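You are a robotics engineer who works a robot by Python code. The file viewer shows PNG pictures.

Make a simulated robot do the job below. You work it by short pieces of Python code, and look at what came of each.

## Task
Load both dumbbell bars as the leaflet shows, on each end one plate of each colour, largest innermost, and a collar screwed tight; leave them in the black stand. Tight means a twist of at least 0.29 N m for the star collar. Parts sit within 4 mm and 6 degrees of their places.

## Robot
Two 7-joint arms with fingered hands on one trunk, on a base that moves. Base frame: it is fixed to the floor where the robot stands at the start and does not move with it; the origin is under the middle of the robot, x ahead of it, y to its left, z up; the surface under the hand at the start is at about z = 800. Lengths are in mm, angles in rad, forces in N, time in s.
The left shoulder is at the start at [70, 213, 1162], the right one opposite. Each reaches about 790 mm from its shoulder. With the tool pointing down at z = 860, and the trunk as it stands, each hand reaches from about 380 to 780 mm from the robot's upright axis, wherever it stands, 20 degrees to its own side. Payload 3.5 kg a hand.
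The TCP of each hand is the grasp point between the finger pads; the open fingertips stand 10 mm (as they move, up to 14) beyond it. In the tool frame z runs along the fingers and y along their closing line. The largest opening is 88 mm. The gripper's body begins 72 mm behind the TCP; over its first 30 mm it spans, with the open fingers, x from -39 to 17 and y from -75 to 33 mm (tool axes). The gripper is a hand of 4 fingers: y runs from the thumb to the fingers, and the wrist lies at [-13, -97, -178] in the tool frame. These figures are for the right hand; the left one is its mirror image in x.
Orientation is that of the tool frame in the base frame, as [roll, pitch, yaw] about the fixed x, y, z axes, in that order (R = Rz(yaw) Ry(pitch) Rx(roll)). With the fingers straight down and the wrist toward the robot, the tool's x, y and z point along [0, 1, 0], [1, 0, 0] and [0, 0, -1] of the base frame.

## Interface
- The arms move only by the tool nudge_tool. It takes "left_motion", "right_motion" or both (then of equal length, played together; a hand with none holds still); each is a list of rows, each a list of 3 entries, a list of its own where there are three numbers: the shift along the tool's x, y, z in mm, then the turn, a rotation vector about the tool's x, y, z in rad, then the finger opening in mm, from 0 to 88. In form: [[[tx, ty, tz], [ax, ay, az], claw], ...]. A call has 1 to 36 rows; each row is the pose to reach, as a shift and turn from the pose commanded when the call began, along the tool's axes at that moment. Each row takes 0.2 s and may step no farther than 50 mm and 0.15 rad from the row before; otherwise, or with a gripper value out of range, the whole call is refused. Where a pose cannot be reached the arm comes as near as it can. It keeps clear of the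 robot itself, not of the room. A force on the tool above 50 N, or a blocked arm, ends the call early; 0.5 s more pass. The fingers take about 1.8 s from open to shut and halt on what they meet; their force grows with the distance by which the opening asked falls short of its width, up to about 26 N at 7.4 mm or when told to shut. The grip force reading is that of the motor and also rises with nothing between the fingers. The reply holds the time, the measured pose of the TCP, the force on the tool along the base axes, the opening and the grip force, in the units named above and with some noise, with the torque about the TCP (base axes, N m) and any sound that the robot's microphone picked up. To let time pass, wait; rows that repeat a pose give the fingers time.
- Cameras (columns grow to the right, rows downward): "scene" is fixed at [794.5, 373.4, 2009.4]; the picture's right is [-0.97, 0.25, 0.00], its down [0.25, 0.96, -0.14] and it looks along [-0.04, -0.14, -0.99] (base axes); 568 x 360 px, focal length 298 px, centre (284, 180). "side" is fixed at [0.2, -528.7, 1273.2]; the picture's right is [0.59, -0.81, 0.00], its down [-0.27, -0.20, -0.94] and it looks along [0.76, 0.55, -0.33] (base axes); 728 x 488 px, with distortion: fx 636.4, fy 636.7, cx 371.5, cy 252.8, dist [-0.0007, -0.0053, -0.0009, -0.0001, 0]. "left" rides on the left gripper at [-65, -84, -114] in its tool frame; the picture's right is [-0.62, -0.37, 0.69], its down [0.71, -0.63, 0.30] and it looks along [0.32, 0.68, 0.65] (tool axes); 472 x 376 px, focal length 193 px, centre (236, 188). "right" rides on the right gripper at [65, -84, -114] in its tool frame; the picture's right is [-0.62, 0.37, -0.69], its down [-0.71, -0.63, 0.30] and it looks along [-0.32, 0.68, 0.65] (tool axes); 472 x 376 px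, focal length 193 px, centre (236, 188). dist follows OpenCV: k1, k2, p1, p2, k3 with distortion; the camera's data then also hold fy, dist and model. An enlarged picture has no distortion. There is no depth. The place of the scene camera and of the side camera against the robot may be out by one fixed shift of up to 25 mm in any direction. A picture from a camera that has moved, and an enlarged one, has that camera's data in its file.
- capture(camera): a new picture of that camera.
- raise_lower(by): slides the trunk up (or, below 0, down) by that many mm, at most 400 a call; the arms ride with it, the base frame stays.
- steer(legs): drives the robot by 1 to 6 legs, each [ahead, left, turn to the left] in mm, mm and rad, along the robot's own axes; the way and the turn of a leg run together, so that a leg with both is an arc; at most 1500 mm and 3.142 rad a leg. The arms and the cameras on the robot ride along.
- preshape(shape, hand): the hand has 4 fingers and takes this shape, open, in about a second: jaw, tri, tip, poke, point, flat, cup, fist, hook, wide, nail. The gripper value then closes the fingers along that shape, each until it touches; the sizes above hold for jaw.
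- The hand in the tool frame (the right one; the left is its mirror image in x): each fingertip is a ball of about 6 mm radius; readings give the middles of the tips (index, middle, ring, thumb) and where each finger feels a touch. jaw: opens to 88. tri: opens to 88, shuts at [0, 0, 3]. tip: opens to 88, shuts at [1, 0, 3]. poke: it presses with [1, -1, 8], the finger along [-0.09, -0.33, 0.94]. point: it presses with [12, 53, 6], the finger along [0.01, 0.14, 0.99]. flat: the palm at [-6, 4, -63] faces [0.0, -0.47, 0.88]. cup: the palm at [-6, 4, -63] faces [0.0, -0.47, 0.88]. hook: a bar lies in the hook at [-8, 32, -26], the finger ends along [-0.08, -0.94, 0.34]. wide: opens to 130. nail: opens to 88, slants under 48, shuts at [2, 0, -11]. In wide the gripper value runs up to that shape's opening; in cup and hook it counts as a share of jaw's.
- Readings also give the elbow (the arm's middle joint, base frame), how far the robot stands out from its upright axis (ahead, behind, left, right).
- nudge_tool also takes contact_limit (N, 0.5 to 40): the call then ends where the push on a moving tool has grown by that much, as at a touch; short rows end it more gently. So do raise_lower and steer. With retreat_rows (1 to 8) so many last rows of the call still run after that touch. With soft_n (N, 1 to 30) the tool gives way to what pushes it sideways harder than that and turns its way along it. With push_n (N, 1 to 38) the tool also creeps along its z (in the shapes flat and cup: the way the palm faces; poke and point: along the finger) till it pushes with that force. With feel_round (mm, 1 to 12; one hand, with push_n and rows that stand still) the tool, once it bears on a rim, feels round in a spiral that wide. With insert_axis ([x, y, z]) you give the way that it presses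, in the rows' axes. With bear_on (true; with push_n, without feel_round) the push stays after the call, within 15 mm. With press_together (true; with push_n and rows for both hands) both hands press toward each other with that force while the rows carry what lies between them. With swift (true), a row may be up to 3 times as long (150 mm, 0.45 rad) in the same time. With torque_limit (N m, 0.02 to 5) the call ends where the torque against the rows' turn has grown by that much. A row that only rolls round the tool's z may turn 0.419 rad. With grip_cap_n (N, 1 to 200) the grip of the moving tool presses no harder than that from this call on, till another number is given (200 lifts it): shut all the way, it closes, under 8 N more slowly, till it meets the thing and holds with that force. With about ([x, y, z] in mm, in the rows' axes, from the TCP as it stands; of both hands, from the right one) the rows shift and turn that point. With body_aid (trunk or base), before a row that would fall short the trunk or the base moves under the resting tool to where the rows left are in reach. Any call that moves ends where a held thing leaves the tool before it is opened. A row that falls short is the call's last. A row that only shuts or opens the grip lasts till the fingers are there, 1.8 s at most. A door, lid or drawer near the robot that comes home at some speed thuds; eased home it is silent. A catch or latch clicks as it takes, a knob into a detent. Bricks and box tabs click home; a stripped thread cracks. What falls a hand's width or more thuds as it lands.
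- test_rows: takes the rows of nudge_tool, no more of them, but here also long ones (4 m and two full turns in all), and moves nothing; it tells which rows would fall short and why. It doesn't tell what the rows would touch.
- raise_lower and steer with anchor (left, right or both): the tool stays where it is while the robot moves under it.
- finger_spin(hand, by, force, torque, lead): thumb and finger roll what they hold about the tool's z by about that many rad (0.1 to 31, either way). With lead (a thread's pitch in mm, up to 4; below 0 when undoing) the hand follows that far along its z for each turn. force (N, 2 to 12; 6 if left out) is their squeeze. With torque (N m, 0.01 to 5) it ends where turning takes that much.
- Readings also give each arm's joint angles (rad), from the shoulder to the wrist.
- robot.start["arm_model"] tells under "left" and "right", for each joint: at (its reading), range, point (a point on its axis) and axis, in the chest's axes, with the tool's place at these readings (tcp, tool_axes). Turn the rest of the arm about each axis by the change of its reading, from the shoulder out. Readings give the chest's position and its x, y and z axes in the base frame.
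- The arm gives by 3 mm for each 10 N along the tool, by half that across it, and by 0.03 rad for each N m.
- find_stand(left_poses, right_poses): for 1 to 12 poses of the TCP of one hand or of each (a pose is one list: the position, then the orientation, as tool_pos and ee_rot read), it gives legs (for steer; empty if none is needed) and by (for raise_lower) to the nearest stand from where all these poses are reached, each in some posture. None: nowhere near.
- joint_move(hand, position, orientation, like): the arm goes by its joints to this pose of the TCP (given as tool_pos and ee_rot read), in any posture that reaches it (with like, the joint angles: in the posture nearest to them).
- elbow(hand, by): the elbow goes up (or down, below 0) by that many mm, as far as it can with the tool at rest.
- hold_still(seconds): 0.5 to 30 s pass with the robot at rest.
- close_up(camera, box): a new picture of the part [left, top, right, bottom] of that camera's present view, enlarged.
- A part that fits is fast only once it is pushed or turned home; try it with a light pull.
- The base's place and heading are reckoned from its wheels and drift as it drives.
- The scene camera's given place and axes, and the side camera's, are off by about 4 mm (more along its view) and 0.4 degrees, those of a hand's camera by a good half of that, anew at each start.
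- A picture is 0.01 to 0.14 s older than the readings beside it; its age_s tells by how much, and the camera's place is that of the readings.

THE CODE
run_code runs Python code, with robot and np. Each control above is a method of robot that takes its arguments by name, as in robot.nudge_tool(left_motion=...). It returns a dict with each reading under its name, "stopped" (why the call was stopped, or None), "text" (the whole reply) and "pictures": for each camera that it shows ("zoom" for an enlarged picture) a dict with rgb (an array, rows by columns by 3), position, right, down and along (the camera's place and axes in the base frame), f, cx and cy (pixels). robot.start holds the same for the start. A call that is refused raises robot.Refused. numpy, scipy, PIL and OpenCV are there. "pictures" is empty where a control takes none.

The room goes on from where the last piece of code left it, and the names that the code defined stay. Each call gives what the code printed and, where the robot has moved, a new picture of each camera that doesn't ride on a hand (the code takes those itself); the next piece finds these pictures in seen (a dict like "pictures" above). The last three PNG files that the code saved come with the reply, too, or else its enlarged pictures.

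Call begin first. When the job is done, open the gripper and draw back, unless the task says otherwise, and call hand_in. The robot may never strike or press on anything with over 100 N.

Request:
begin()

```text
The code runs in /workdir/runs/start0.
time_s: 0.0
left_tool_pos: [502.6, 251.5, 1151.5]
left_ee_rot: [-3.139, 0.003, 1.571]
left_ft_force: [-0.4, 0.1, 0.2]
left_wrist_torque: [0.0, 0.0, 0.01]
left_finger_gap: 87.8
left_grasp_force: 0.0
left_shape: jaw
left_fingertips: [[-5.9, 48.8, 1.8], [8.4, 49.3, 2.5], [22.9, 50.3, 0.1], [0.4, -50.5, 0.9]]
left_joint angles: [2.728, 0.757, 0.826, 1.885, 1.103, -0.232, -0.524]
left_elbow: [181.7, 399.1, 1367.1]
right_tool_pos: [540.8, -153.3, 1071.2]
right_ee_rot: [-3.14, 0.002, 1.57]
right_ft_force: [0.5, 0.1, -0.1]
right_wrist_torque: [0.01, -0.02, -0.01]
right_finger_gap: 87.7
right_grasp_force: 0.0
right_shape: jaw
right_fingertips: [[4.7, 49.6, 2.0], [-8.9, 50.5, 2.9], [-23.1, 49.8, 0.3], [0.6, -50.4, 0.6]]
right_joint angles: [2.772, -0.269, -0.091, 1.927, -0.222, -0.185, 0.223]
right_elbow: [198.9, -137.5, 1417.8]
trunk travel left (down, up): [-725.0, 115.0]
robot x, y, heading: [-1.9, 0.5, -0.0]
stands out: [604.0, 265.0, 479.0, 277.0]
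chest position: [3.4, 0.7, 1161.3]
chest axes: [[1.0, 0.0, -0.0028], [0.0, 1.0, -0.001], [0.0028, 0.001, 1.0]]
at 0 s; pictures: scene, side
```

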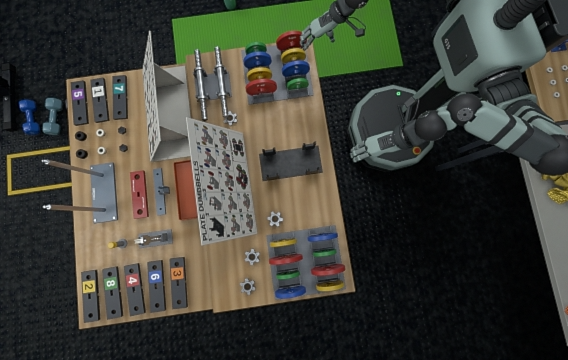

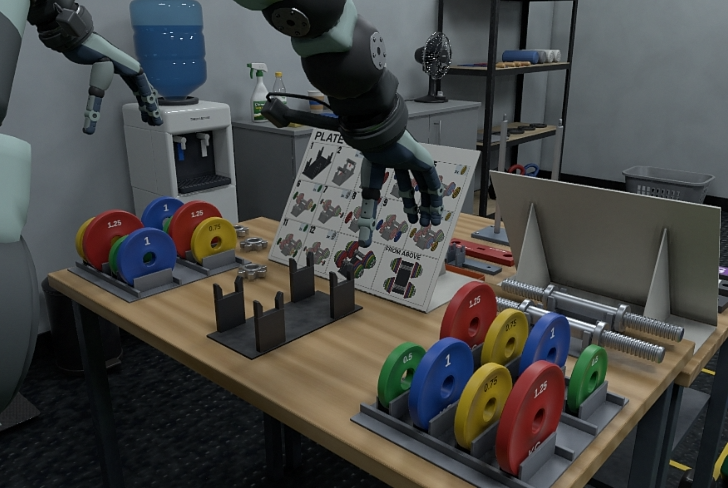

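```python
from PIL import Image
import numpy as np
print(robot.start.keys())
print(robot.start['arm_model'])
def save(p,name):
    Image.fromarray(p['rgb']).save(name)
r=robot.close_up(camera='scene',box=[180,110,270,250]); z=r['pictures']['zoom']; print(z['rgb'].shape, {k:v for k,v in z.items() if k!='rgb'})
Image.fromarray(z['rgb']).rotate(-90,expand=True).save('a.png')
r=robot.close_up(camera='side',box=[260,120,490,320]); save(r['pictures']['zoom'],'b.png')
r=robot.capture(camera='right'); save(r['pictures']['right'],'c.png'); print(r['text'])
```

```text
dict_keys(['stopped', 'text', 'time_s', 'left_tool_pos', 'left_ee_rot', 'left_ft_force', 'left_wrist_torque', 'left_finger_gap', 'left_grasp_force', 'left_shape', 'left_fingertips', 'left_joint angles', 'left_elbow', 'right_tool_pos', 'right_ee_rot', 'right_ft_force', 'right_wrist_torque', 'right_finger_gap', 'right_grasp_force', 'right_shape', 'right_fingertips', 'right_joint angles', 'right_elbow', 'trunk travel left (down, up)', 'robot x, y, heading', 'stands out', 'chest position', 'chest axes', 'pictures', 'arm_model'])
{'left': {'at': [2.7283, 0.7566, 0.82502, 1.88565, 1.10287, -0.2323, -0.5243], 'range': [[-1.15192, 2.96706], [-0.40143, 2.56563], [-2.56563, 2.56563], [0.03491, 2.51327], [-1.46608, 1.46608], [-2.00713, 2.00713], [-3.00197, 3.00197]], 'point': [[66.8, 144.3, 0.5], [66.8, 211.8, 0.5], [92.5, 272.5, 59.6], [176.2, 398.7, 203.0], [345.2, 253.1, 217.5], [399.2, 261.5, 170.2], [432.5, 261.6, 126.5]], 'axis': [[0.0, -1.0, -0.001], [-0.9169, -0.0004, 0.3991], [-0.2902, -0.6858, -0.6674], [0.4876, 0.4941, -0.7198], [0.531, 0.4866, 0.6937], [0.3985, -0.8659, 0.3023], [-0.6054, -0.0008, 0.7959]], 'slides': [False, False, False, False, False, False, False], 'tcp': [496.9, 249.1, -7.2], 'tool_axes': [[-0.0001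, 1.0, 0.0009], [1.0, 0.0001, 0.0046], [0.0046, 0.0009, -1.0]]}, 'right': {'at': [2.77123, -0.26843, -0.09111, 1.92632, -0.22131, -0.18518, 0.22323], 'range': [[-1.15192, 2.96706], [-0.40143, 2.56563], [-2.56563, 2.56563], [0.03491, 2.51327], [-1.46608, 1.46608], [-2.00713, 2.00713], [-3.00197, 3.00197]], 'point': [[66.8, -146.5, 0.2], [66.8, -214.0, 0.1], [97.5, -190.6, 79.8], [196.2, -138.5, 256.0], [383.1, -170.8, 138.0], [436.5, -167.8, 89.3], [469.8, -167.8, 45.5]], 'axis': [[0.0, -1.0, -0.001], [0.9332, 0.0003, -0.3594], [0.3465, 0.2643, 0.9], [-0.01, 0.9605, -0.2782], [-0.6513, -0.2174, -0.727], [0.1763, -0.9752, 0.1336], [0.6054, 0.0004, -0.7959]], 'slides': [False, False, False, False, False, False, False], 'tcp': [534.2, -155.1, -88.1], 'tool_axes': [[-0.0002, 1.0, 0.0004], [1.0, 0.0002, 0.0046], [0.0046, 0.0004, -1.0]]}}
(360, 568, 3) {'position': array([ 794.5,  373.4, 2009.4]), 'right': array([-0.9672,  0.2541,  0.    ]), 'down': array([ 0.2515,  0.9574, -0.1417]), 'along': array([-0.036 , -0.137 , -0.9899]), 'f': 765.5, 'cx': 435.7, 'cy': 180.0, 'age_s': 0.042}
taken
at 0 s; pictures: a.png, b.png, c.png
```

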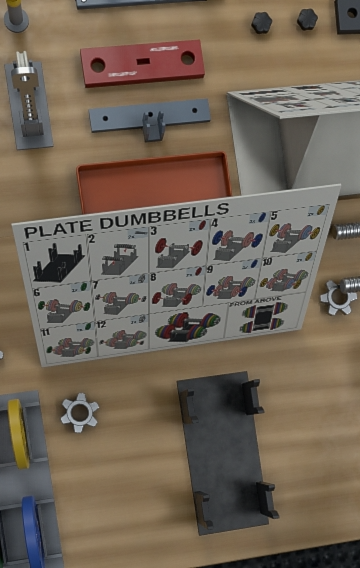

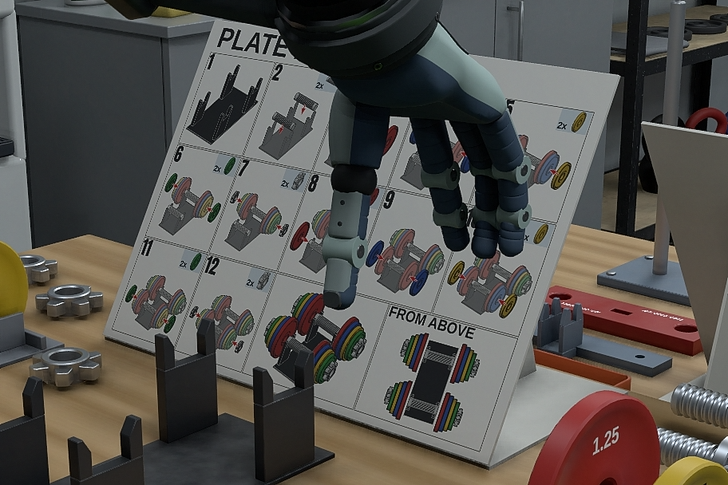

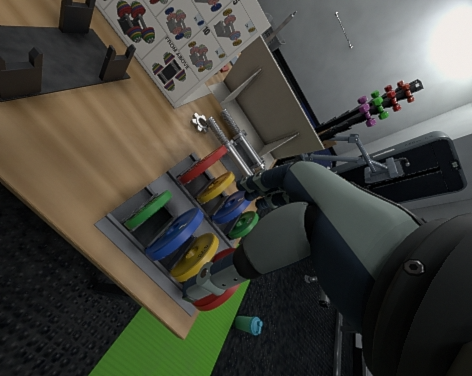

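```python
P={}
def zoom(cam,box,name=None,key=None):
    r=robot.close_up(camera=cam,box=box); z=r['pictures']['zoom']
    if name: save(z,name)
    P[key or name]=z
    return z
zoom('scene',[240,125,345,195],'a.png','sc_stand')
zoom('scene',[170,20,330,130],'b.png','sc_right')
zoom('scene',[225,205,365,305],'c.png','sc_left')
```

```text
at 0 s; pictures: a.png, b.png, c.png
```

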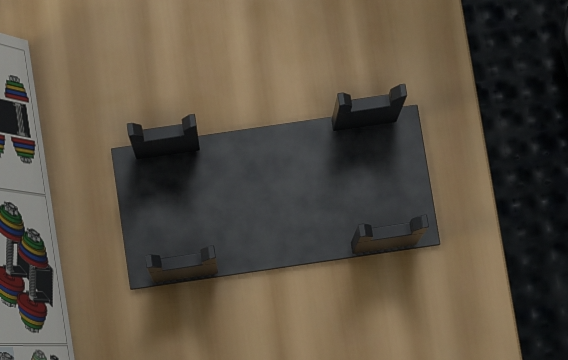

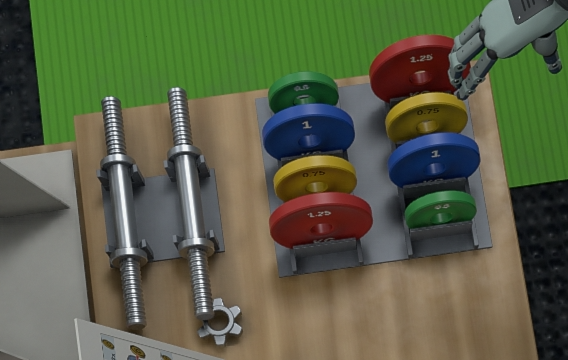

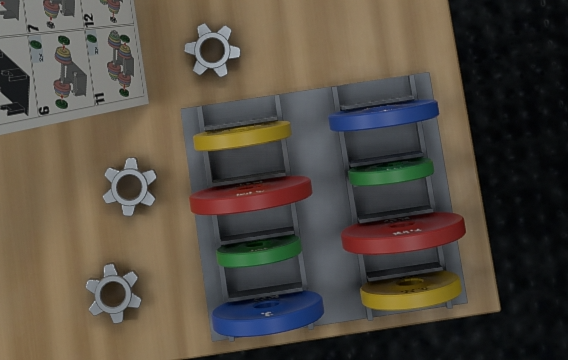

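```python
zoom('side',[190,240,380,370],'a.png','sd_stand')
zoom('side',[345,265,705,488],'b.png','sd_right')
zoom('side',[55,180,285,320],'c.png','sd_left')
```

```text
at 0 s; pictures: a.png, b.png, c.png
```

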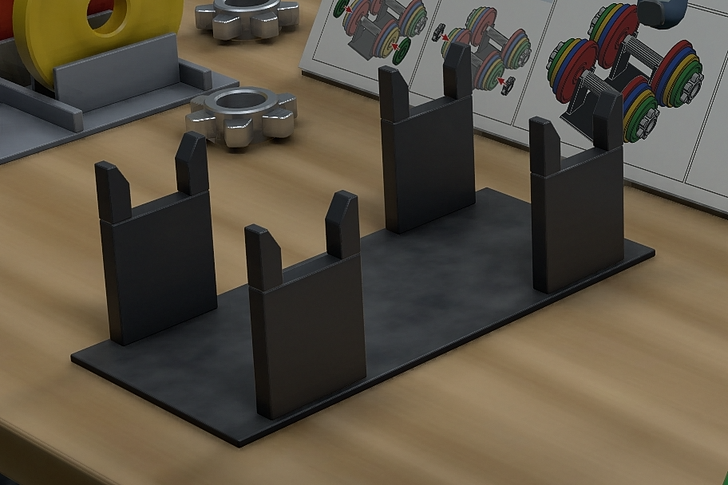

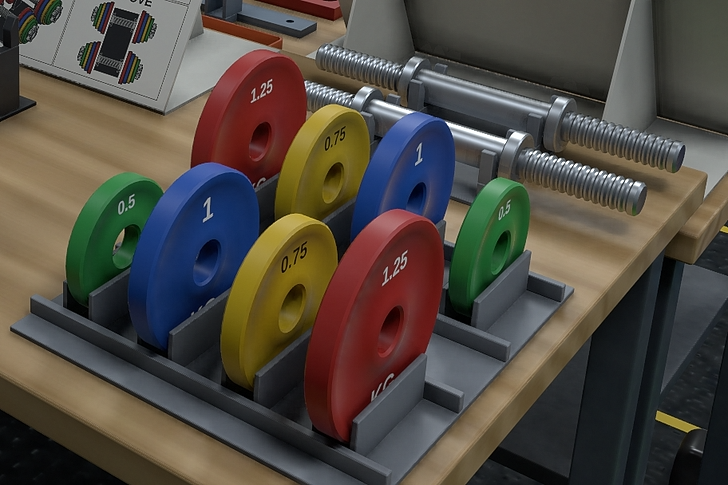

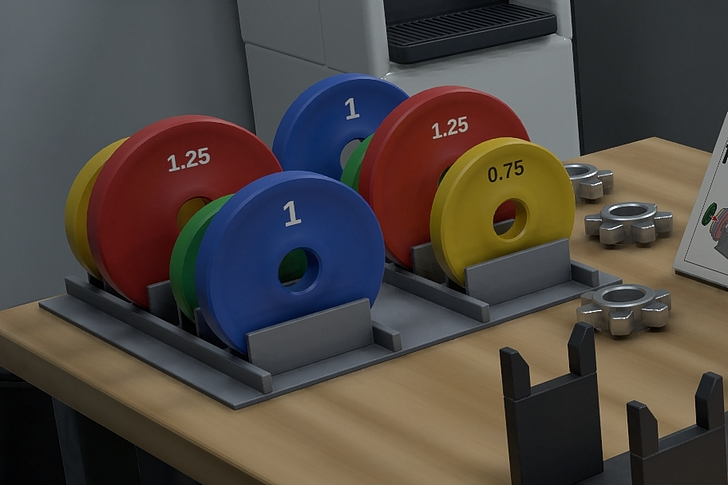

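```python
from scipy.spatial.transform import Rotation as Rot
import cv2
np.set_printoptions(precision=2,suppress=True,linewidth=150)
def ray(p,u,v):
    d=np.array(p['along'])+np.array(p['right'])*(u-p['cx'])/p['f']+np.array(p['down'])*(v-p['cy'])/p.get('fy',p['f'])
    return np.array(p['position'],float), d/np.linalg.norm(d)
def onz(p,u,v,z):
    o,d=ray(p,u,v); return o+d*(z-o[2])/d[2]
def onplane(p,u,v,p0,n):
    o,d=ray(p,u,v); return o+d*np.dot(np.array(p0)-o,n)/np.dot(d,n)
def proj(p,X):
    X=np.array(X,float)-np.array(p['position'])
    w=X@np.array(p['along'])
    return np.stack([p['cx']+p['f']*(X@np.array(p['right']))/w, p['cy']+p.get('fy',p['f'])*(X@np.array(p['down']))/w],-1)
def tri(*obs):
    A=np.zeros((3,3));b=np.zeros(3);rs=[]
    for p,u,v in obs:
        o,d=ray(p,u,v); M=np.eye(3)-np.outer(d,d); A+=M; b+=M@o; rs.append((o,M))
    X=np.linalg.solve(A,b)
    return X,[round(float(np.linalg.norm(M@(X-o))),1) for o,M in rs]
sc=P['sc_stand'];sd=P['sd_stand']
print('base corners')
print(tri((sc,417,105),(sd,240,443)))
print(tri((sc,440,244),(sd,71,356)))
print(tri((sc,111,149),(sd,655,251)))
print(tri((sc,130,289),(sd,487,187)))
print('prong tops')
print(tri((sc,403,88),(sd,256,227)))
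print(tri((sc,341,96),(sd,346,193)))
print(tri((sc,192,117),(sd,540,119)))
print(tri((sc,131,126),(sd,612,92)))
print(tri((sc,424,218),(sd,105,163)))
print(tri((sc,361,227),(sd,195,133)))
print(tri((sc,211,249),(sd,388,68)))
print(tri((sc,150,257),(sd,460,44)))
print({k:v for k,v in sd.items() if k!='rgb'})
```

```text
base corners
(array([575.68, 104.5 , 810.05]), [1.2, 1.2])
(array([587.99, 218.64, 809.53]), [1.9, 1.9])
(array([821.41,  78.92, 810.63]), [3.3, 3.3])
(array([834.  , 192.66, 810.78]), [3.5, 3.5])
prong tops
(array([597.1 , 108.92, 894.94]), [2.1, 2.1])
(array([643.27, 103.57, 895.04]), [2.7, 2.7])
(array([754.72,  91.68, 895.31]), [3.5, 3.5])
(array([800.48,  86.87, 895.23]), [3.5, 3.5])
(array([608.04, 208.46, 894.56]), [2.7, 2.7])
(array([654.68, 203.44, 894.44]), [3.1, 3.1])
(array([765.8 , 191.83, 894.46]), [3.7, 3.7])
(array([810.77, 186.38, 894.74]), [3.9, 3.9])
{'position': array([   0.2, -528.7, 1273.2]), 'right': array([ 0.59, -0.81,  0.  ]), 'down': array([-0.27, -0.2 , -0.94]), 'along': array([ 0.76,  0.55, -0.33]), 'f': 2373.8, 'cx': 686.8, 'cy': 47.7, 'age_s': 0.045}
at 0 s; pictures: none, as the robot has not moved
```

```python
S=dict(robot.start)
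def upd(r):
    for k,v in r.items():
        if k not in('pictures','text'): S[k]=v
    return r
def pos(h): return np.array(S[h+'_tool_pos'],float)
def rot(h): return Rot.from_euler('xyz',S[h+'_ee_rot']).as_matrix()
GAP={'left':88,'right':88}
def brief(hs=('left','right')):
    if isinstance(hs,str): hs=[hs]
    for h in hs:
        print(h,'p',pos(h),'rpy',np.round(S[h+'_ee_rot'],3).tolist(),'F',S[h+'_ft_force'],'T',S[h+'_wrist_torque'],'gap',S[h+'_finger_gap'],'gf',S[h+'_grasp_force'],'stop:',S['stopped'])
def mkrows(h,wps,step=30,astep=0.12,n=None):
    # wps: list of (pos,R,gap) absolute; rows relative to the measured pose
    p0,R0=pos(h),rot(h); rows=[]; pp,RR,g=p0,R0,GAP[h]
    for w in wps:
        p,R,g2=w[:3]
        p=pp if p is None else np.array(p,float); R=RR if R is None else R; g2=g if g2 is None else g2
        rv=Rot.from_matrix(RR.T@R).as_rotvec()
        k=max(1,int(np.ceil(np.linalg.norm(p-pp)/step)),int(np.ceil(np.linalg.norm(rv)/astep)))
        if len(w)>3: k=w[3]
        if n: k=n
        for i in range(1,k+1):
            s=i/k; pi=pp+(p-pp)*s; Ri=RR@Rot.from_rotvec(rv*s).as_matrix()
            rows.append([(R0.T@(pi-p0)).tolist(),Rot.from_matrix(R0.T@Ri).as_rotvec().tolist(),float(g2)])
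        pp,RR,g=p,R,g2
    return rows
def run(h,rows,verbose=True,**kw):
    r=upd(robot.nudge_tool(**{h+'_motion':rows},**kw)); GAP[h]=rows[-1][2]
    if verbose: brief(h)
    extra=[l for l in r['text'].split('\n') if not any(l.startswith(k) for k in ('time_s','left_','right_','trunk travel','robot x','stands out','chest'))]
    if extra: print('  |',extra)
    return r
def go(h,p=None,R=None,g=None,step=30,astep=0.12,n=None,verbose=True,**kw):
    return run(h,mkrows(h,[(p,R,g)],step,astep,n),verbose,**kw)
def test(h,wps,step=50,astep=0.15):
    r=robot.test_rows(**{h+'_motion':mkrows(h,wps,step,astep)}); print(r['text']); return r
def Rdown(yaw):
    # fingers down; yaw = turn of the tool's y away from base x
    return Rot.from_euler('z',yaw).as_matrix()@np.array([[0,1,0],[1,0,0],[0,0,-1.]])
r=go('right',pos('right')+[-60,-60,150])
print(r['text'])
zoom('side',[270,120,490,315],'a.png','leaf')
```

```text
right p [ 478.3 -213.9 1220.6] rpy [-3.14, 0.002, 1.57] F [0.1, 0.6, 0.2] T [0.0, 0.0, 0.02] gap 87.7 gf 0.1 stop: None
  | ["right joints allow a turn about the tool's z of: [1.396, -2.443]"]
time_s: 3.7
left_tool_pos: [503.1, 250.8, 1151.0]
left_ee_rot: [-3.139, 0.003, 1.571]
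left_ft_force: [0.3, 0.2, -0.2]
left_wrist_torque: [0.04, -0.03, 0.02]
left_finger_gap: 87.8
left_grasp_force: 0.1
left_shape: jaw
left_fingertips: [[-5.9, 48.8, 1.8], [8.4, 49.3, 2.5], [22.9, 50.3, 0.1], [0.4, -50.5, 0.9]]
left_joint angles: [2.728, 0.756, 0.826, 1.883, 1.103, -0.236, -0.525]
left_elbow: [181.6, 401.7, 1364.5]
right_tool_pos: [478.3, -213.9, 1220.6]
right_ee_rot: [-3.14, 0.002, 1.57]
right_ft_force: [0.1, 0.6, 0.2]
right_wrist_torque: [0.0, 0.0, 0.02]
right_finger_gap: 87.7
right_grasp_force: 0.1
right_shape: jaw
right_fingertips: [[4.7, 49.6, 2.0], [-8.9, 50.5, 2.9], [-23.1, 49.8, 0.3], [0.6, -50.4, 0.6]]
right_joint angles: [2.848, 0.623, 0.894, 1.803, 1.189, -0.424, -0.483]
right_elbow: [160.4, -367.7, 1397.9]
right joints allow a turn about the tool's z of: [1.396, -2.443]
trunk travel left (down, up): [-725.0, 115.0]
robot x, y, heading: [-1.9, 0.5, -0.0]
stands out: [567.0, 265.0, 477.0, 443.0]
chest position: [2.6, -0.2, 1161.0]
chest axes: [[1.0, 0.0, -0.0024], [0.0, 1.0, -0.0002], [0.0024, 0.0002, 1.0]]
at 4 s; pictures: scene, side, a.png
```

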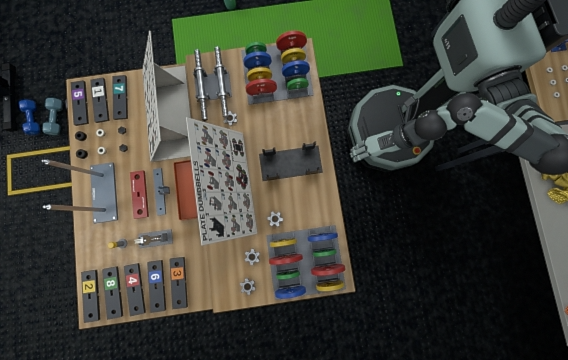

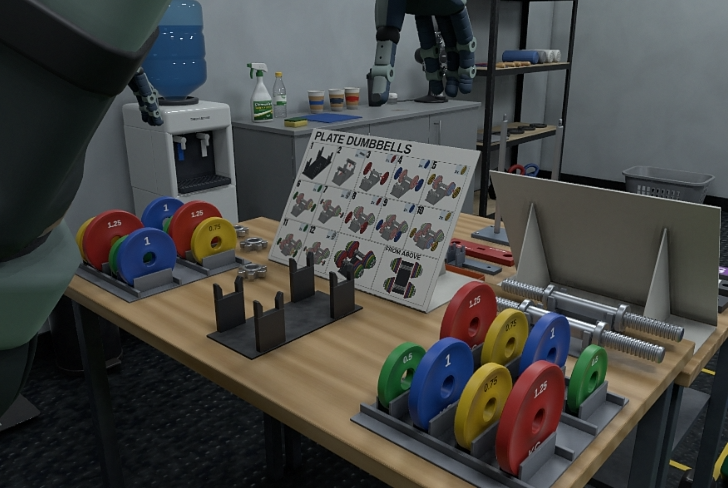

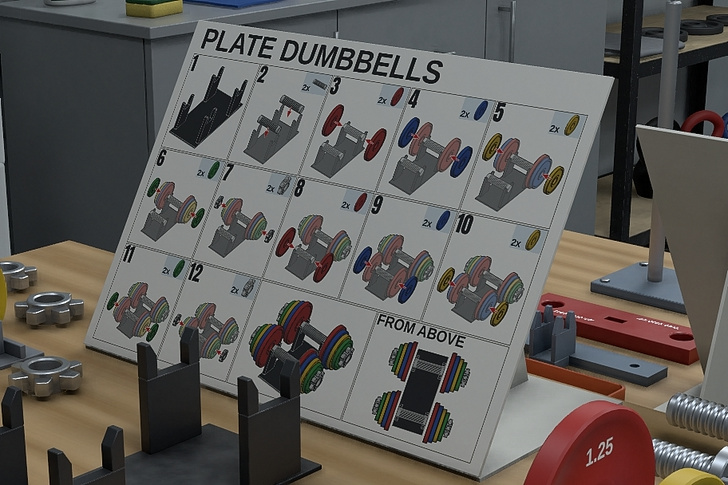

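```python
zoom('side',[295,140,415,220],'a.png')
zoom('side',[370,150,490,230],'b.png')
zoom('side',[320,228,440,308],'c.png')
```

```text
at 4 s; pictures: a.png, b.png, c.png
```

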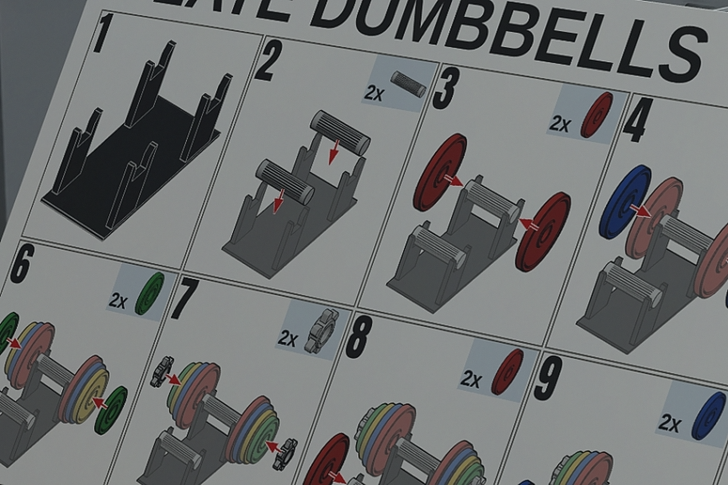

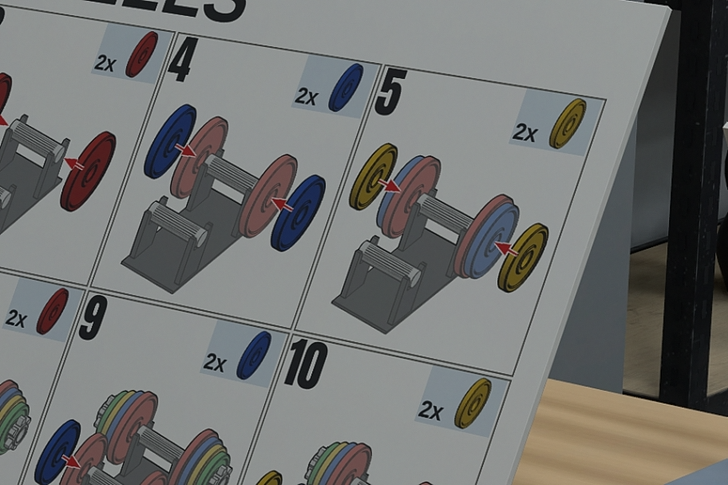

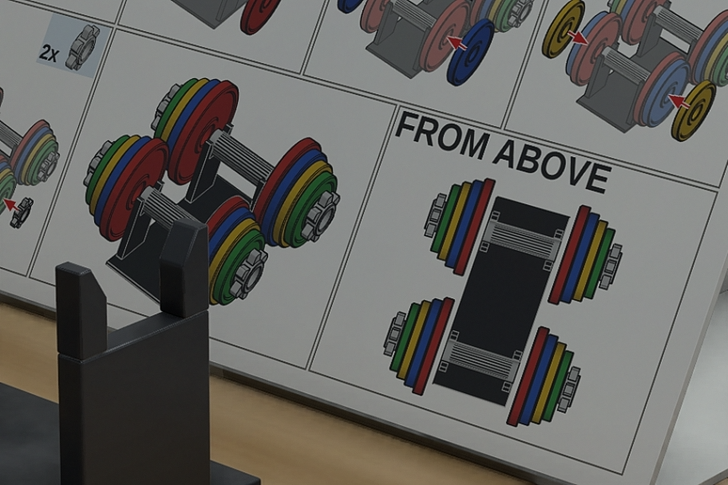

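```python
zoom('scene',[160,42,280,132],'a.png','sc_bars')
zoom('side',[480,265,700,375],'b.png','sd_bars')
zoom('scene',[235,25,335,110],'c.png','sc_rr')
```

```text
at 4 s; pictures: a.png, b.png, c.png
```

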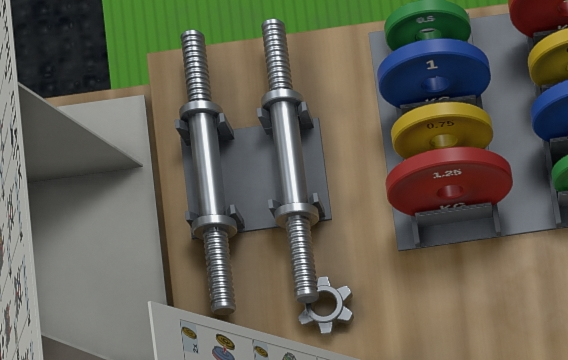

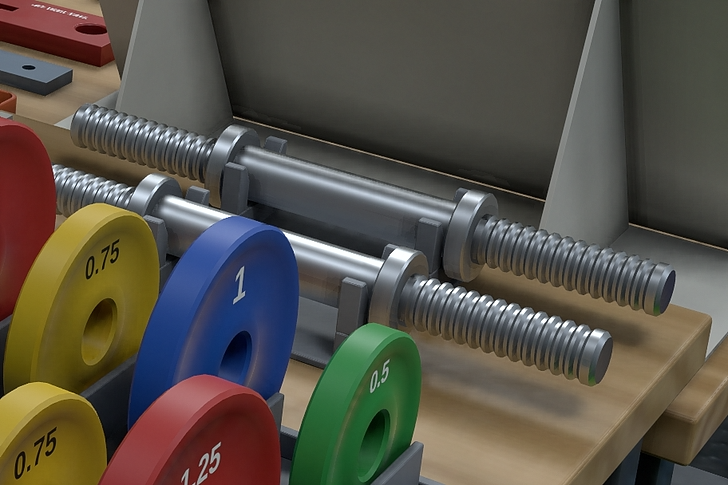

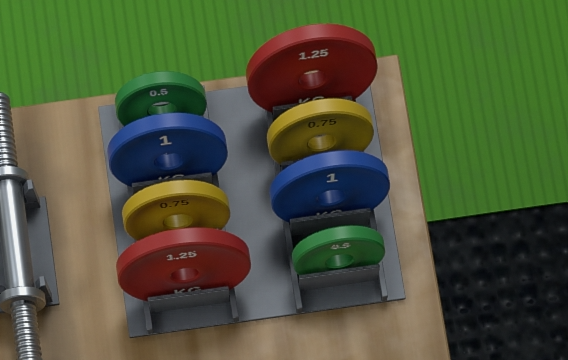

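```python
TH=np.radians(-6.0); U=np.array([np.cos(TH),np.sin(TH),0]);V=np.array([-np.sin(TH),np.cos(TH),0]);Z=np.array([0,0,1.])
C0=np.array([704.8,148.7,0])
def toW(X,C=None):
    C=C0 if C is None else C
    d=np.array(X)-C; return np.array([d@U,d@V,d[2]])
a=P['sc_bars'];b=P['sd_bars']
for nm,o in [('far bar -end',((a,191,40),(b,666,291))),('near bar -end',((a,273,29),(b,602,360))),('far bar +end',((a,224,309),(b,80,124))),
  ('far flange -',((a,199,111),(b,472,235))),('far flange +',((a,213,226),(b,231,164))),('near flange -',((a,282,101),(b,400,294))),('near flange +',((a,296,215),(b,152,215)))]:
    X,e=tri(*o); print(nm,X,toW(X),e)
print('collar R',onz(a,327,306,826),toW(onz(a,327,306,826)))
a=P['sc_left'];b=P['sd_left']
for nm,o in [('c1',((a,212,49),(b,625,295))),('c2',((a,129,187),(b,629,211))),('c3',((a,112,293),(b,577,169))),
  ('rack corner',((a,430,72),(b,236,408))),('rack corner',((a,467,303),(b,39,304))),('table corner',((a,500,311),(b,-5,312)))]:
    X,e=tri(*o); print(nm,X,toW(X),e)
a=P['sc_rr'];b=P['sd_right']
for nm,o in [('rack corner',((a,405,299),(b,11,329))),('rack corner',((a,101,106),(b,574,290)))]:
    X,e=tri(*o); print(nm,X,toW(X),e)
# fingertips against the cameras
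for h in ('left','right'):
    T=np.array(S[h+'_fingertips']); W=pos(h)+T@rot(h).T
    print(h,W); print(proj(seen['side'],W)); print(proj(seen['scene'],W))
```

```text
far bar -end [ 968.16 -406.07  841.36] [ 319.9  -524.21  841.36] [3.5, 3.5]
near bar -end [ 882.   -397.3   841.17] [ 233.3  -524.48  841.17] [2.8, 2.8]
far bar +end [ 997.29 -107.55  841.86] [ 317.67 -224.27  841.86] [5.1, 5.1]
far flange - [ 975.14 -321.05  844.32] [ 317.96 -438.92  844.32] [6.5, 6.5]
far flange + [ 988.54 -195.74  844.02] [ 318.19 -312.89  844.02] [5.4, 5.4]
near flange - [ 889.67 -311.66  844.5 ] [ 231.98 -438.51  844.5 ] [4.8, 4.8]
near flange + [ 904.   -187.14  843.86] [ 233.21 -313.17  843.86] [4.1, 4.1]
collar R [899.27 -95.01 826.  ] [ 218.88 -222.05  826.  ]
c1 [822.12 351.81 825.62] [ 95.44 214.26 825.62] [3.7, 3.7]
c2 [944.61 472.48 824.85] [204.65 347.07 824.85] [4.8, 4.8]
c3 [988.57 573.61 826.42] [237.8  452.24 826.42] [4.0, 4.0]
rack corner [596.31 435.92 807.25] [-137.92  274.31  807.25] [1.8, 1.8]
rack corner [623.83 684.09 805.73] [-136.49  524.    805.73] [4.1, 4.1]
table corner [596.3  697.94 806.27] [-165.32  534.89  806.27] [1.0, 1.0]
rack corner [ 537.26 -109.49  810.84] [-139.63 -274.29  810.84] [0.9, 0.9]
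rack corner [ 781.95 -383.25  815.66] [ 132.33 -520.98  815.66] [3.4, 3.4]
left [[ 551.9   244.9  1149.09]
 [ 552.39  259.2  1148.35]
 [ 553.39  273.71 1150.7 ]
 [ 452.6   251.19 1150.23]]
[[154.02 121.45]
 [148.08 121.12]
 [142.2  118.54]
 [ 85.4  128.9 ]]
[[352.49 158.93]
 [353.66 163.63]
 [354.94 168.26]
 [385.42 152.5 ]]
right [[ 527.9  -209.24 1218.51]
 [ 528.79 -222.85 1217.64]
 [ 528.08 -237.04 1220.27]
 [ 427.9  -213.26 1220.08]]
[[424.71  89.05]
 [437.73  90.73]
 [450.91  88.69]
 [364.99  96.44]]
[[321.47   4.99]
 [319.89   1.22]
 [318.92  -3.72]
 [353.93  -4.43]]
at 4 s; pictures: none, as the robot has not moved
```

```python
AM=robot.start['arm_model']
def fk(h,q,full=False):
    m=AM[h]; R=np.eye(3); t=np.zeros(3); pts=[];axs=[]
    for i in range(7):
        a=np.array(m['axis'][i]);a=a/np.linalg.norm(a);p=np.array(m['point'][i])
        pts.append(R@p+t); axs.append(R@a)
        Ri=Rot.from_rotvec(a*(q[i]-m['at'][i])).as_matrix()
        t=t+R@(p-Ri@p); R=R@Ri
    T=R@np.array(m['tcp'])+t; RT=R@np.array(m['tool_axes']).T
    return (T,RT,np.array(pts),np.array(axs)) if full else (T,RT)
T,RT=fk('right',S['right_joint angles']); CA=np.array(S['chest axes']).T
print(CA@T+S['chest position'],pos('right'));print(RT)
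def ik(h,p,R,q0,it=150):
    q=np.array(q0,float); rg=np.array(AM[h]['range']); mid=rg.mean(1); half=(rg[:,1]-rg[:,0])/2
    for k in range(it):
        T,RT,pts,axs=fk(h,q,True)
        e=np.r_[(p-T)/300,Rot.from_matrix(R@RT.T).as_rotvec()]
        J=np.vstack([np.cross(axs,T-pts).T/300,axs.T])
        Jp=J.T@np.linalg.inv(J@J.T+1e-3*np.eye(6))
        x=(q-mid)/half
        dq=Jp@e+(np.eye(7)-Jp@J)@(-0.3*x**5)*(k<it-15)
        dq*=min(1,0.3/max(1e-9,np.abs(dq).max()))
        q=np.clip(q+dq,rg[:,0]+.02,rg[:,1]-.02)
    T,RT,pts,axs=fk(h,q,True)
    return q,np.linalg.norm(p-T),np.linalg.norm(Rot.from_matrix(R@RT.T).as_rotvec()),np.min(np.minimum(q-rg[:,0],rg[:,1]-q)),pts
def Rcol(s,roll=0,yaw0=0):
    # s=+1 left end, -1 right end; tool z inward, wrist up at roll 0; roll about tool z
    z=np.array([0,-s,0.]);y=np.array([0,0,-1.]);x=np.cross(y,z)
    return Rot.from_euler('z',yaw0).as_matrix()@np.c_[x,y,z]@Rot.from_euler('z',roll).as_matrix()
q0=np.array([2.2,0.9,0.9,1.7,0.8,-0.2,-0.5])
for bu in (-480,-540):
  for cz in (1160,1260):
    print('base u',bu,'chest z',cz)
    ch=np.array([bu,0,cz])
    for nm,p,R in [('far plate',[79,-100,930],Rdown(np.pi/2)),('near plate',[-79,-100,930],Rdown(np.pi/2)),('rack far',[70,-490,900],Rdown(np.pi/2)),('rack near',[-70,-490,900],Rdown(np.pi/2)),('rack far hi',[70,-490,1080],Rdown(np.pi/2)),
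        ('col far',[79,-140,875],Rcol(-1)),('col far +',[79,-140,875],Rcol(-1,0.8)),('col far -',[79,-140,875],Rcol(-1,-0.8)),('col near',[-79,-140,875],Rcol(-1)),('col near+',[-79,-140,875],Rcol(-1,.8)),('col near-',[-79,-140,875],Rcol(-1,-.8)),('pick col',[219,-222,810],Rdown(0)),('pick col2',[238,-452,810],Rdown(-.3)),('bar',[233,-375,835],Rdown(0)),('bar2',[318,-375,835],Rdown(0))]:
        q,e,ea,m,pts=ik('right',np.array(p)-ch,R,q0)
        print('  %-10s'%nm,q,'err %.1f %.3f margin %.2f'%(e,ea,m),'elbow',pts[3]+ch)
```

```text
[ 474.61 -215.8  1221.98] [ 478.3 -213.9 1220.6]
[[ 0.  1.  0.]
 [ 1. -0. -0.]
 [-0.  0. -1.]]
base u -480 chest z 1160
  far plate  [ 2.01  0.31  0.5   1.27 -0.1  -0.83 -1.54] err 0.0 0.000 margin 0.71 elbow [-144.16 -291.44 1257.77]
  near plate [ 2.01  0.8   0.97  2.05  0.56 -0.35 -1.79] err 0.0 0.000 margin 0.46 elbow [-205.42 -409.39 1241.17]
  rack far   [ 1.39  0.67  0.66  0.05  0.   -1.78 -2.18] err 39.1 0.050 margin 0.02 elbow [-179.04 -384.06 1095.59]
  rack near  [ 2.1   0.92 -0.27  1.03 -0.86 -1.27 -1.69] err 0.0 0.000 margin 0.60 elbow [-251.02 -454.32 1222.29]
  rack far hi [ 1.76  0.67  0.5   0.05  0.01 -1.99 -2.03] err 33.9 0.071 margin 0.02 elbow [-172.42 -385.65 1181.92]
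  col far    [ 1.5   0.69  1.08  1.12  0.39 -0.92  0.88] err 0.0 0.000 margin 1.08 elbow [-170.39 -381.31 1129.05]
  col far +  [ 1.22  0.2   0.94  0.05  0.   -1.94  1.82] err 9.1 0.008 margin 0.02 elbow [-142.45 -248.72 1044.38]
  col far -  [ 1.41  0.86  0.98  1.42 -0.23 -0.44  0.44] err 0.0 0.000 margin 1.09 elbow [-207.93 -422.46 1111.93]
  col near   [ 1.61  1.13  0.95  1.9   0.36 -0.52  0.85] err 0.0 0.000 margin 0.61 elbow [-265.59 -470.92 1149.12]
  col near+  [ 1.56  0.86  0.99  1.52  0.62 -1.12  1.32] err 0.0 0.000 margin 0.85 elbow [-203.36 -422.65 1141.47]
  col near-  [ 1.48  1.23  0.78  2.04 -0.24 -0.19  0.13] err 0.0 0.000 margin 0.48 elbow [-298.56 -485.65 1128.76]
  pick col   [ 1.55  0.27  0.82  0.75  0.48 -0.08 -0.77] err 0.0 0.000 margin 0.67 elbow [-123.64 -272.69 1135.15]
  pick col2  [ 1.45  0.39  0.13  0.35  0.01 -0.46 -0.14] err 30.9 0.009 margin 0.32 elbow [-144.57 -323.77 1099.31]
  bar        [ 1.38  0.32  0.33  0.15 -0.   -0.64 -0.46] err 2.6 0.003 margin 0.11 elbow [-140.45 -298.24 1079.99]
  bar2       [ 1.5   0.31  0.27  0.35  0.01 -0.52 -0.4 ] err 81.1 0.023 margin 0.32 elbow [-132.57 -297.65 1113.63]
base u -480 chest z 1260
  far plate  [ 1.77  0.24  0.4   1.12 -0.27 -0.74 -1.53] err 0.0 0.000 margin 0.64 elbow [-124.25 -272.78 1291.22]
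  near plate [ 1.98  0.52  0.48  1.95  0.02 -0.24 -1.8 ] err 0.0 0.000 margin 0.57 elbow [-162.46 -349.77 1341.43]
  rack far   [ 1.18  0.66  0.78  0.05 -0.   -1.64 -2.25] err 62.5 0.072 margin 0.02 elbow [-193.39 -378.27 1147.81]
  rack near  [ 1.61  0.96  0.09  0.8  -0.82 -1.23 -1.77] err 0.0 0.000 margin 0.64 elbow [-240.45 -454.   1238.29]
  rack far hi [ 1.56  0.67  0.57  0.05  0.01 -1.9  -2.12] err 32.5 0.044 margin 0.02 elbow [-173.07 -386.09 1234.94]
  col far    [ 1.23  0.5   1.07  0.73  0.22 -1.03  0.84] err 0.0 0.000 margin 0.70 elbow [-161.91 -332.37 1156.43]
  col far +  [ 1.18  0.34  0.92  0.43 -0.   -1.63  1.71] err 48.4 0.043 margin 0.37 elbow [-155.35 -290.46 1135.31]
  col far -  [ 1.11  0.67  1.03  1.02 -0.42 -0.55  0.46] err 0.0 0.000 margin 0.99 elbow [-198.48 -376.84 1136.46]
  col near   [ 1.33  0.96  0.92  1.64  0.14 -0.54  0.76] err 0.0 0.000 margin 0.88 elbow [-234.3  -442.11 1197.86]
  col near+  [ 1.28  0.69  1.    1.19  0.57 -1.17  1.16] err 0.0 0.000 margin 0.84 elbow [-184.03 -382.38 1176.19]
  col near-  [ 1.12  1.01  0.85  1.7  -0.49 -0.27  0.12] err 0.0 0.000 margin 0.81 elbow [-263.28 -451.92 1166.12]
  pick col   [ 1.12  0.04  0.07  0.05 -0.   -0.42 -0.08] err 10.3 0.003 margin 0.02 elbow [-159.24 -222.62 1107.35]
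  pick col2  [ 1.3   0.39  0.22  0.38  0.01 -0.29 -0.17] err 66.2 0.012 margin 0.35 elbow [-155.41 -320.21 1159.25]
  bar        [ 1.16  0.29  0.46  0.05 -0.01 -0.53 -0.53] err 36.2 0.012 margin 0.02 elbow [-160.47 -286.6  1123.13]
  bar2       [ 1.35  0.32  0.38  0.35  0.01 -0.38 -0.46] err 110.4 0.036 margin 0.32 elbow [-142.29 -295.47 1171.35]
base u -540 chest z 1160
  far plate  [ 1.78  0.18  0.49  0.74 -0.27 -1.09 -1.38] err 0.0 0.000 margin 0.58 elbow [-181.76 -253.69 1197.52]
  near plate [ 2.09  0.61  0.76  1.8   0.34 -0.52 -1.76] err 0.0 0.000 margin 0.72 elbow [-242.77 -366.86 1267.14]
  rack far   [ 1.53  0.74  0.62  0.38 -0.01 -1.58 -2.11] err 91.8 0.109 margin 0.34 elbow [-245.56 -401.26 1128.07]
  rack near  [ 1.79  0.92  0.24  0.68 -0.58 -1.5  -1.77] err 0.0 0.000 margin 0.51 elbow [-286.73 -444.21 1172.44]
  rack far hi [ 1.88  0.73  0.52  0.38 -0.02 -1.81 -1.94] err 91.8 0.122 margin 0.19 elbow [-246.2  -399.19 1205.85]
  col far    [ 1.41  0.41  0.94  0.58  0.08 -1.23  1.13] err 0.0 0.000 margin 0.54 elbow [-199.51 -310.72 1099.69]
  col far +  [ 1.36  0.35  0.95  0.46 -0.   -1.71  1.87] err 59.8 0.059 margin 0.30 elbow [-197.6  -294.03 1085.62]
  col far -  [ 1.35  0.68  1.05  1.06 -0.24 -0.6   0.54] err 0.0 0.000 margin 1.03 elbow [-237.42 -380.95 1093.43]
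  col near   [ 1.59  0.98  0.99  1.66  0.34 -0.65  0.89] err 0.0 0.000 margin 0.85 elbow [-287.58 -444.87 1147.45]
  col near+  [ 1.54  0.67  0.96  1.19  0.62 -1.32  1.29] err 0.0 0.000 margin 0.69 elbow [-227.45 -378.05 1135.51]
  col near-  [ 1.46  1.1   0.88  1.84 -0.23 -0.26  0.26] err 0.0 0.000 margin 0.68 elbow [-322.92 -467.16 1124.86]
  pick col   [ 1.46  0.04  0.04  0.35  0.   -0.45 -0.06] err 28.8 0.010 margin 0.32 elbow [-183.09 -224.77 1099.89]
  pick col2  [ 1.47  0.36  0.07  0.35  0.01 -0.46 -0.08] err 82.8 0.028 margin 0.32 elbow [-199.93 -314.86 1104.77]
  bar        [ 1.5   0.32  0.28  0.35  0.01 -0.53 -0.42] err 58.5 0.017 margin 0.32 elbow [-193.69 -300.51 1112.12]
  bar2       [ 1.52  0.29  0.25  0.35  0.01 -0.52 -0.36] err 135.4 0.040 margin 0.32 elbow [-190.23 -291.42 1117.16]
base u -540 chest z 1260
  far plate  [ 1.49  0.12  0.58  0.47 -0.16 -1.1  -1.57] err 0.0 0.000 margin 0.44 elbow [-181.03 -232.85 1213.28]
  near plate [ 1.95  0.39  0.41  1.69 -0.12 -0.41 -1.69] err 0.0 0.000 margin 0.79 elbow [-205.81 -314.7  1339.36]
  rack far   [ 1.32  0.73  0.73  0.37 -0.01 -1.46 -2.18] err 112.6 0.121 margin 0.33 elbow [-253.4  -397.17 1182.34]
  rack near  [ 1.34  0.83  0.59  0.38 -0.24 -1.51 -2.14] err 0.0 0.000 margin 0.34 elbow [-272.51 -419.97 1187.9 ]
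  rack far hi [ 1.69  0.74  0.56  0.38 -0.02 -1.69 -2.04] err 85.5 0.108 margin 0.32 elbow [-243.5  -401.46 1263.7 ]
  col far    [ 1.1   0.21  1.01  0.1  -0.   -1.36  1.08] err 27.0 0.020 margin 0.07 elbow [-218.36 -251.85 1113.38]
  col far +  [ 1.18  0.31  0.98  0.35 -0.   -1.67  1.76] err 96.1 0.081 margin 0.32 elbow [-211.83 -280.05 1136.7 ]
  col far -  [ 1.    0.42  1.34  0.48 -0.16 -0.86  0.33] err 0.0 0.000 margin 0.45 elbow [-239.66 -307.92 1103.44]
  col near   [ 1.31  0.82  1.    1.39  0.17 -0.68  0.81] err 0.0 0.000 margin 1.13 elbow [-266.58 -414.15 1188.27]
  col near+  [ 1.26  0.49  0.89  0.82  0.37 -1.42  1.32] err 0.0 0.000 margin 0.59 elbow [-219.76 -332.33 1161.74]
  col near-  [ 1.14  0.9   0.92  1.5  -0.45 -0.34  0.25] err 0.0 0.000 margin 1.01 elbow [-297.7  -431.08 1160.17]
  pick col   [ 1.16  0.03  0.05  0.05 -0.   -0.45 -0.06] err 62.5 0.018 margin 0.02 elbow [-213.63 -221.88 1117.04]
  pick col2  [ 1.32  0.35  0.14  0.35  0.01 -0.32 -0.09] err 115.3 0.024 margin 0.32 elbow [-210.01 -310.84 1163.88]
  bar        [ 1.33  0.33  0.39  0.35  0.01 -0.38 -0.49] err 88.5 0.029 margin 0.32 elbow [-204.1  -298.31 1168.53]
  bar2       [ 1.37  0.29  0.34  0.35  0.01 -0.39 -0.41] err 163.2 0.052 margin 0.32 elbow [-198.52 -289.34 1177.74]
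at 4 s; pictures: none, as the robot has not moved
```

```python
def Rx(a): return Rot.from_euler('x',a).as_matrix()
def Ry(a): return Rot.from_euler('y',a).as_matrix()
def Rz(a): return Rot.from_euler('z',a).as_matrix()
cases=[('far plate',[79,-100,930],Rdown(np.pi/2)),('near plate',[-79,-100,930],Rdown(np.pi/2)),('rack far',[70,-490,900],Rdown(np.pi/2)),('rack far hi',[70,-490,1060],Rdown(np.pi/2)),('rack near hi',[-70,-300,1080],Rdown(np.pi/2)),
        ('col far +',[79,-140,875],Rcol(-1,0.8)),('col far -',[79,-140,875],Rcol(-1,-0.8)),('col near+',[-79,-140,875],Rcol(-1,.8)),('col near-',[-79,-140,875],Rcol(-1,-.8)),('pick col2',[238,-452,810],Rdown(-.3)),('bar2',[318,-375,835],Rdown(0)),('bar2 hi',[318,-375,1000],Rdown(0)),('put far',[79,0,875],Rdown(0)),('put near',[-79,0,875],Rdown(0)),('put near hi',[-79,0,1000],Rdown(0))]
for bu,bv,cz in [(-400,0,1160),(-420,0,1160),(-420,0,1110),(-400,-130,1160)]:
    print('base',bu,bv,cz)
    ch=np.array([bu,bv,cz])
    for nm,p,R in cases:
        q,e,ea,m,pts=ik('right',np.array(p)-ch,R,q0)
        print('  %-12s'%nm,q,'err %.1f %.3f margin %.2f'%(e,ea,m),'elbow',pts[3]+ch)
zoom('side',[0,200,400,488],'a.png')
```

```text
base -400 0 1160
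  far plate    [ 2.1   0.54  0.69  1.71  0.25 -0.58 -1.73] err 0.0 0.000 margin 0.80 elbow [ -95.82 -351.29 1272.89]
  near plate   [ 1.96  0.97  1.11  2.37  0.68 -0.16 -1.71] err 0.0 0.000 margin 0.14 elbow [-153.16 -442.01 1219.42]
  rack far     [ 1.79  0.92  0.24  0.68 -0.58 -1.5  -1.77] err 0.0 0.000 margin 0.51 elbow [-146.73 -444.21 1172.44]
  rack far hi  [ 2.25  0.88  0.1   0.76 -0.4  -1.73 -1.74] err 0.0 0.000 margin 0.28 elbow [-167.17 -439.35 1257.95]
  rack near hi [ 2.65  1.35  0.99  2.    1.45 -0.9  -2.32] err 1.5 0.007 margin 0.02 elbow [-277.11 -496.37 1231.17]
  col far +    [ 1.53  0.6   0.93  1.07  0.58 -1.39  1.31] err 0.0 0.000 margin 0.61 elbow [ -77.88 -362.17 1132.33]
  col far -    [ 1.45  1.06  0.9   1.77 -0.22 -0.29  0.29] err 0.0 0.000 margin 0.74 elbow [-172.47 -460.44 1123.33]
  col near+    [ 1.58  1.07  0.94  1.87  0.59 -0.93  1.33] err 0.0 0.000 margin 0.65 elbow [-171.18 -461.89 1145.4 ]
  col near-    [ 1.52  1.4   0.58  2.25 -0.27 -0.14 -0.08] err 0.0 0.000 margin 0.26 elbow [-268.79 -502.12 1132.47]
  pick col2    [ 1.63  0.7   0.7   0.9   0.39 -0.07 -0.75] err 0.0 0.000 margin 0.86 elbow [ -95.07 -390.45 1151.37]
  bar2         [ 1.51  0.36  0.3   0.41  0.01 -0.5  -0.47] err 10.3 0.005 margin 0.38 elbow [ -56.05 -310.11 1116.96]
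  bar2 hi      [ 1.89  0.37  0.26  0.56  0.18 -0.7  -0.54] err 0.0 0.000 margin 0.52 elbow [ -60.41 -312.99 1220.94]
  put far      [ 1.96 -0.03  0.94  1.83  1.02  0.4   0.26] err 0.0 0.000 margin 0.37 elbow [ -54.63 -182.95 1256.82]
  put near     [ 2.12 -0.38  1.04  2.34  1.26  0.41  1.1 ] err 0.0 0.000 margin 0.02 elbow [ -99.59  -81.73 1286.  ]
  put near hi  [ 2.53 -0.1   1.31  2.43  1.15  0.01  0.91] err 0.0 0.000 margin 0.08 elbow [-160.17 -158.14 1394.34]
base -420 0 1160
  far plate    [ 2.1   0.48  0.62  1.62  0.14 -0.64 -1.69] err 0.0 0.000 margin 0.87 elbow [-107.98 -334.18 1275.61]
  near plate   [ 1.96  0.93  1.09  2.3   0.66 -0.21 -1.73] err 0.0 0.000 margin 0.22 elbow [-166.71 -435.83 1222.84]
  rack far     [ 1.68  0.86  0.39  0.53 -0.36 -1.58 -1.93] err 0.0 0.000 margin 0.43 elbow [-151.69 -431.46 1155.57]
  rack far hi  [ 2.11  0.83  0.22  0.59 -0.24 -1.8  -1.87] err 0.0 0.000 margin 0.21 elbow [-164.02 -427.44 1241.18]
  rack near hi [ 2.67  1.27  0.89  1.93  1.37 -0.91 -2.34] err 0.0 0.000 margin 0.10 elbow [-287.4  -489.24 1248.65]
  col far +    [ 1.51  0.54  0.89  0.94  0.47 -1.48  1.4 ] err 0.0 0.000 margin 0.53 elbow [ -89.52 -345.26 1126.1 ]
  col far -    [ 1.45  1.01  0.92  1.69 -0.22 -0.32  0.33] err 0.0 0.000 margin 0.82 elbow [-181.02 -452.25 1121.3 ]
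  col near+    [ 1.58  1.02  0.96  1.79  0.59 -0.97  1.33] err 0.0 0.000 margin 0.72 elbow [-179.15 -453.57 1144.97]
  col near-    [ 1.5   1.36  0.64  2.2  -0.26 -0.15 -0.03] err 0.0 0.000 margin 0.31 elbow [-275.85 -498.83 1131.59]
  pick col2    [ 1.56  0.6   0.65  0.71  0.35 -0.19 -0.7 ] err 0.0 0.000 margin 0.67 elbow [-100.2  -366.73 1136.08]
  bar2         [ 1.49  0.34  0.3   0.35  0.01 -0.53 -0.45] err 27.0 0.008 margin 0.32 elbow [ -75.44 -304.84 1110.01]
  bar2 hi      [ 1.78  0.33  0.15  0.35  0.01 -0.8  -0.36] err 9.8 0.004 margin 0.32 elbow [ -72.52 -304.31 1191.38]
  put far      [ 1.93 -0.01  0.94  1.75  1.    0.38  0.17] err 0.0 0.000 margin 0.39 elbow [ -71.58 -188.71 1249.37]
  put near     [ 2.1  -0.32  1.01  2.29  1.22  0.42  0.99] err 0.0 0.000 margin 0.09 elbow [-110.38  -99.23 1285.74]
  put near hi  [ 2.5  -0.07  1.26  2.38  1.14  0.03  0.82] err 0.0 0.000 margin 0.14 elbow [-171.37 -166.83 1389.53]
base -420 0 1110
  far plate    [ 2.15  0.54  0.77  1.62  0.35 -0.71 -1.72] err 0.0 0.000 margin 0.82 elbow [-121.67 -348.51 1237.46]
  near plate   [ 2.05  0.96  1.2   2.31  0.75 -0.33 -1.63] err 0.0 0.000 margin 0.20 elbow [-178.83 -440.02 1190.31]
  rack far     [ 1.86  0.88  0.29  0.61 -0.39 -1.62 -1.85] err 0.0 0.000 margin 0.39 elbow [-158.22 -435.49 1139.21]
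  rack far hi  [ 2.11  0.77  0.26  0.42 -0.1  -1.95 -1.94] err 0.0 0.000 margin 0.06 elbow [-153.39 -414.34 1198.75]
  rack near hi [ 2.86  1.13  0.73  1.84  1.36 -1.06 -2.35] err 0.0 0.000 margin 0.10 elbow [-293.8  -473.17 1241.37]
  col far +    [ 1.64  0.59  0.91  1.07  0.56 -1.46  1.4 ] err 0.0 0.000 margin 0.54 elbow [ -95.38 -360.43 1110.17]
  col far -    [ 1.59  1.09  0.94  1.81 -0.09 -0.3   0.36] err 0.0 0.000 margin 0.70 elbow [-196.6  -465.37 1095.74]
  col near+    [ 1.72  1.09  0.97  1.9   0.65 -1.    1.42] err 0.0 0.000 margin 0.62 elbow [-195.79 -465.19 1117.09]
  col near-    [ 1.62  1.53  0.77  2.34 -0.01 -0.13  0.04] err 0.0 0.000 margin 0.18 elbow [-319.41 -507.96 1090.78]
  pick col2    [ 1.71  0.66  0.68  0.83  0.47 -0.17 -0.76] err 0.0 0.000 margin 0.80 elbow [-108.09 -380.33 1123.2 ]
  bar2         [ 1.58  0.34  0.25  0.35  0.01 -0.61 -0.42] err 17.2 0.005 margin 0.32 elbow [ -72.27 -305.24 1084.32]
  bar2 hi      [ 1.87  0.32  0.11  0.35  0.01 -0.88 -0.34] err 13.1 0.006 margin 0.32 elbow [ -75.97 -303.29 1165.65]
  put far      [2.09 0.   0.96 1.81 1.   0.26 0.2 ] err 0.0 0.000 margin 0.40 elbow [ -88.53 -191.01 1241.78]
  put near     [ 2.29 -0.24  1.11  2.35  1.17  0.27  0.94] err 0.0 0.000 margin 0.16 elbow [-134.2  -119.73 1286.39]
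  put near hi  [ 2.59  0.04  1.34  2.34  1.16 -0.13  0.71] err 0.0 0.000 margin 0.17 elbow [-194.19 -198.51 1359.91]
base -400 -130 1160
  far plate    [ 1.95  0.28  0.95  1.58  0.36 -0.46 -1.57] err 0.0 0.000 margin 0.68 elbow [ -57.42 -402.13 1252.2 ]
  near plate   [ 1.91  0.46  1.18  2.23  0.57  0.01 -1.38] err 0.0 0.000 margin 0.28 elbow [ -68.75 -450.19 1242.  ]
  rack far     [ 2.12  0.62 -0.24  1.31 -0.79 -0.97 -1.6 ] err 0.0 0.000 margin 0.68 elbow [-117.17 -520.5  1260.61]
  rack far hi  [ 2.49  0.63 -0.24  1.3  -0.86 -1.28 -1.31] err 0.0 0.000 margin 0.48 elbow [-169.26 -523.23 1330.18]
  rack near hi [ 2.3   1.17  1.36  2.26  1.03 -0.74 -1.69] err 0.0 0.000 margin 0.25 elbow [-225.12 -605.29 1249.37]
  col far +    [ 1.42  0.45  1.21  1.14  0.62 -1.13  1.47] err 0.0 0.000 margin 0.84 elbow [ -60.11 -447.1  1108.15]
  col far -    [ 1.41  0.75  0.94  1.83 -0.27  0.06  0.38] err 0.0 0.000 margin 0.69 elbow [-106.7  -528.   1107.64]
  col near+    [ 1.39  0.81  1.16  1.94  0.42 -0.64  1.63] err 0.0 0.000 margin 0.57 elbow [-116.63 -540.28 1110.25]
  col near-    [ 1.25  0.92  0.77  2.31 -0.53  0.34 -0.09] err 0.0 0.000 margin 0.20 elbow [-154.59 -566.23 1078.71]
  pick col2    [ 1.7   0.56  0.74  1.19  0.55  0.19 -0.53] err 0.0 0.000 margin 0.92 elbow [ -72.53 -484.74 1172.58]
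  bar2         [ 1.58  0.21  0.62  0.6   0.39 -0.28 -0.66] err 0.0 0.000 margin 0.57 elbow [ -41.08 -390.45 1139.59]
  bar2 hi      [ 1.94  0.26  0.67  0.77  0.63 -0.4  -0.73] err 0.0 0.000 margin 0.66 elbow [ -55.08 -402.64 1244.52]
  put far      [ 1.78 -0.36  1.14  1.32  1.21  0.33  0.14] err 0.0 0.000 margin 0.04 elbow [ -69.84 -214.99 1203.84]
  put near     [ 1.89 -0.38  1.24  1.81  1.45  0.31  0.83] err 52.4 0.178 margin 0.02 elbow [ -79.74 -208.82 1233.59]
  put near hi  [ 2.47 -0.38  1.4   1.92  1.23 -0.13  0.78] err 17.1 0.050 margin 0.02 elbow [-167.01 -207.9  1364.51]
at 4 s; pictures: a.png
```

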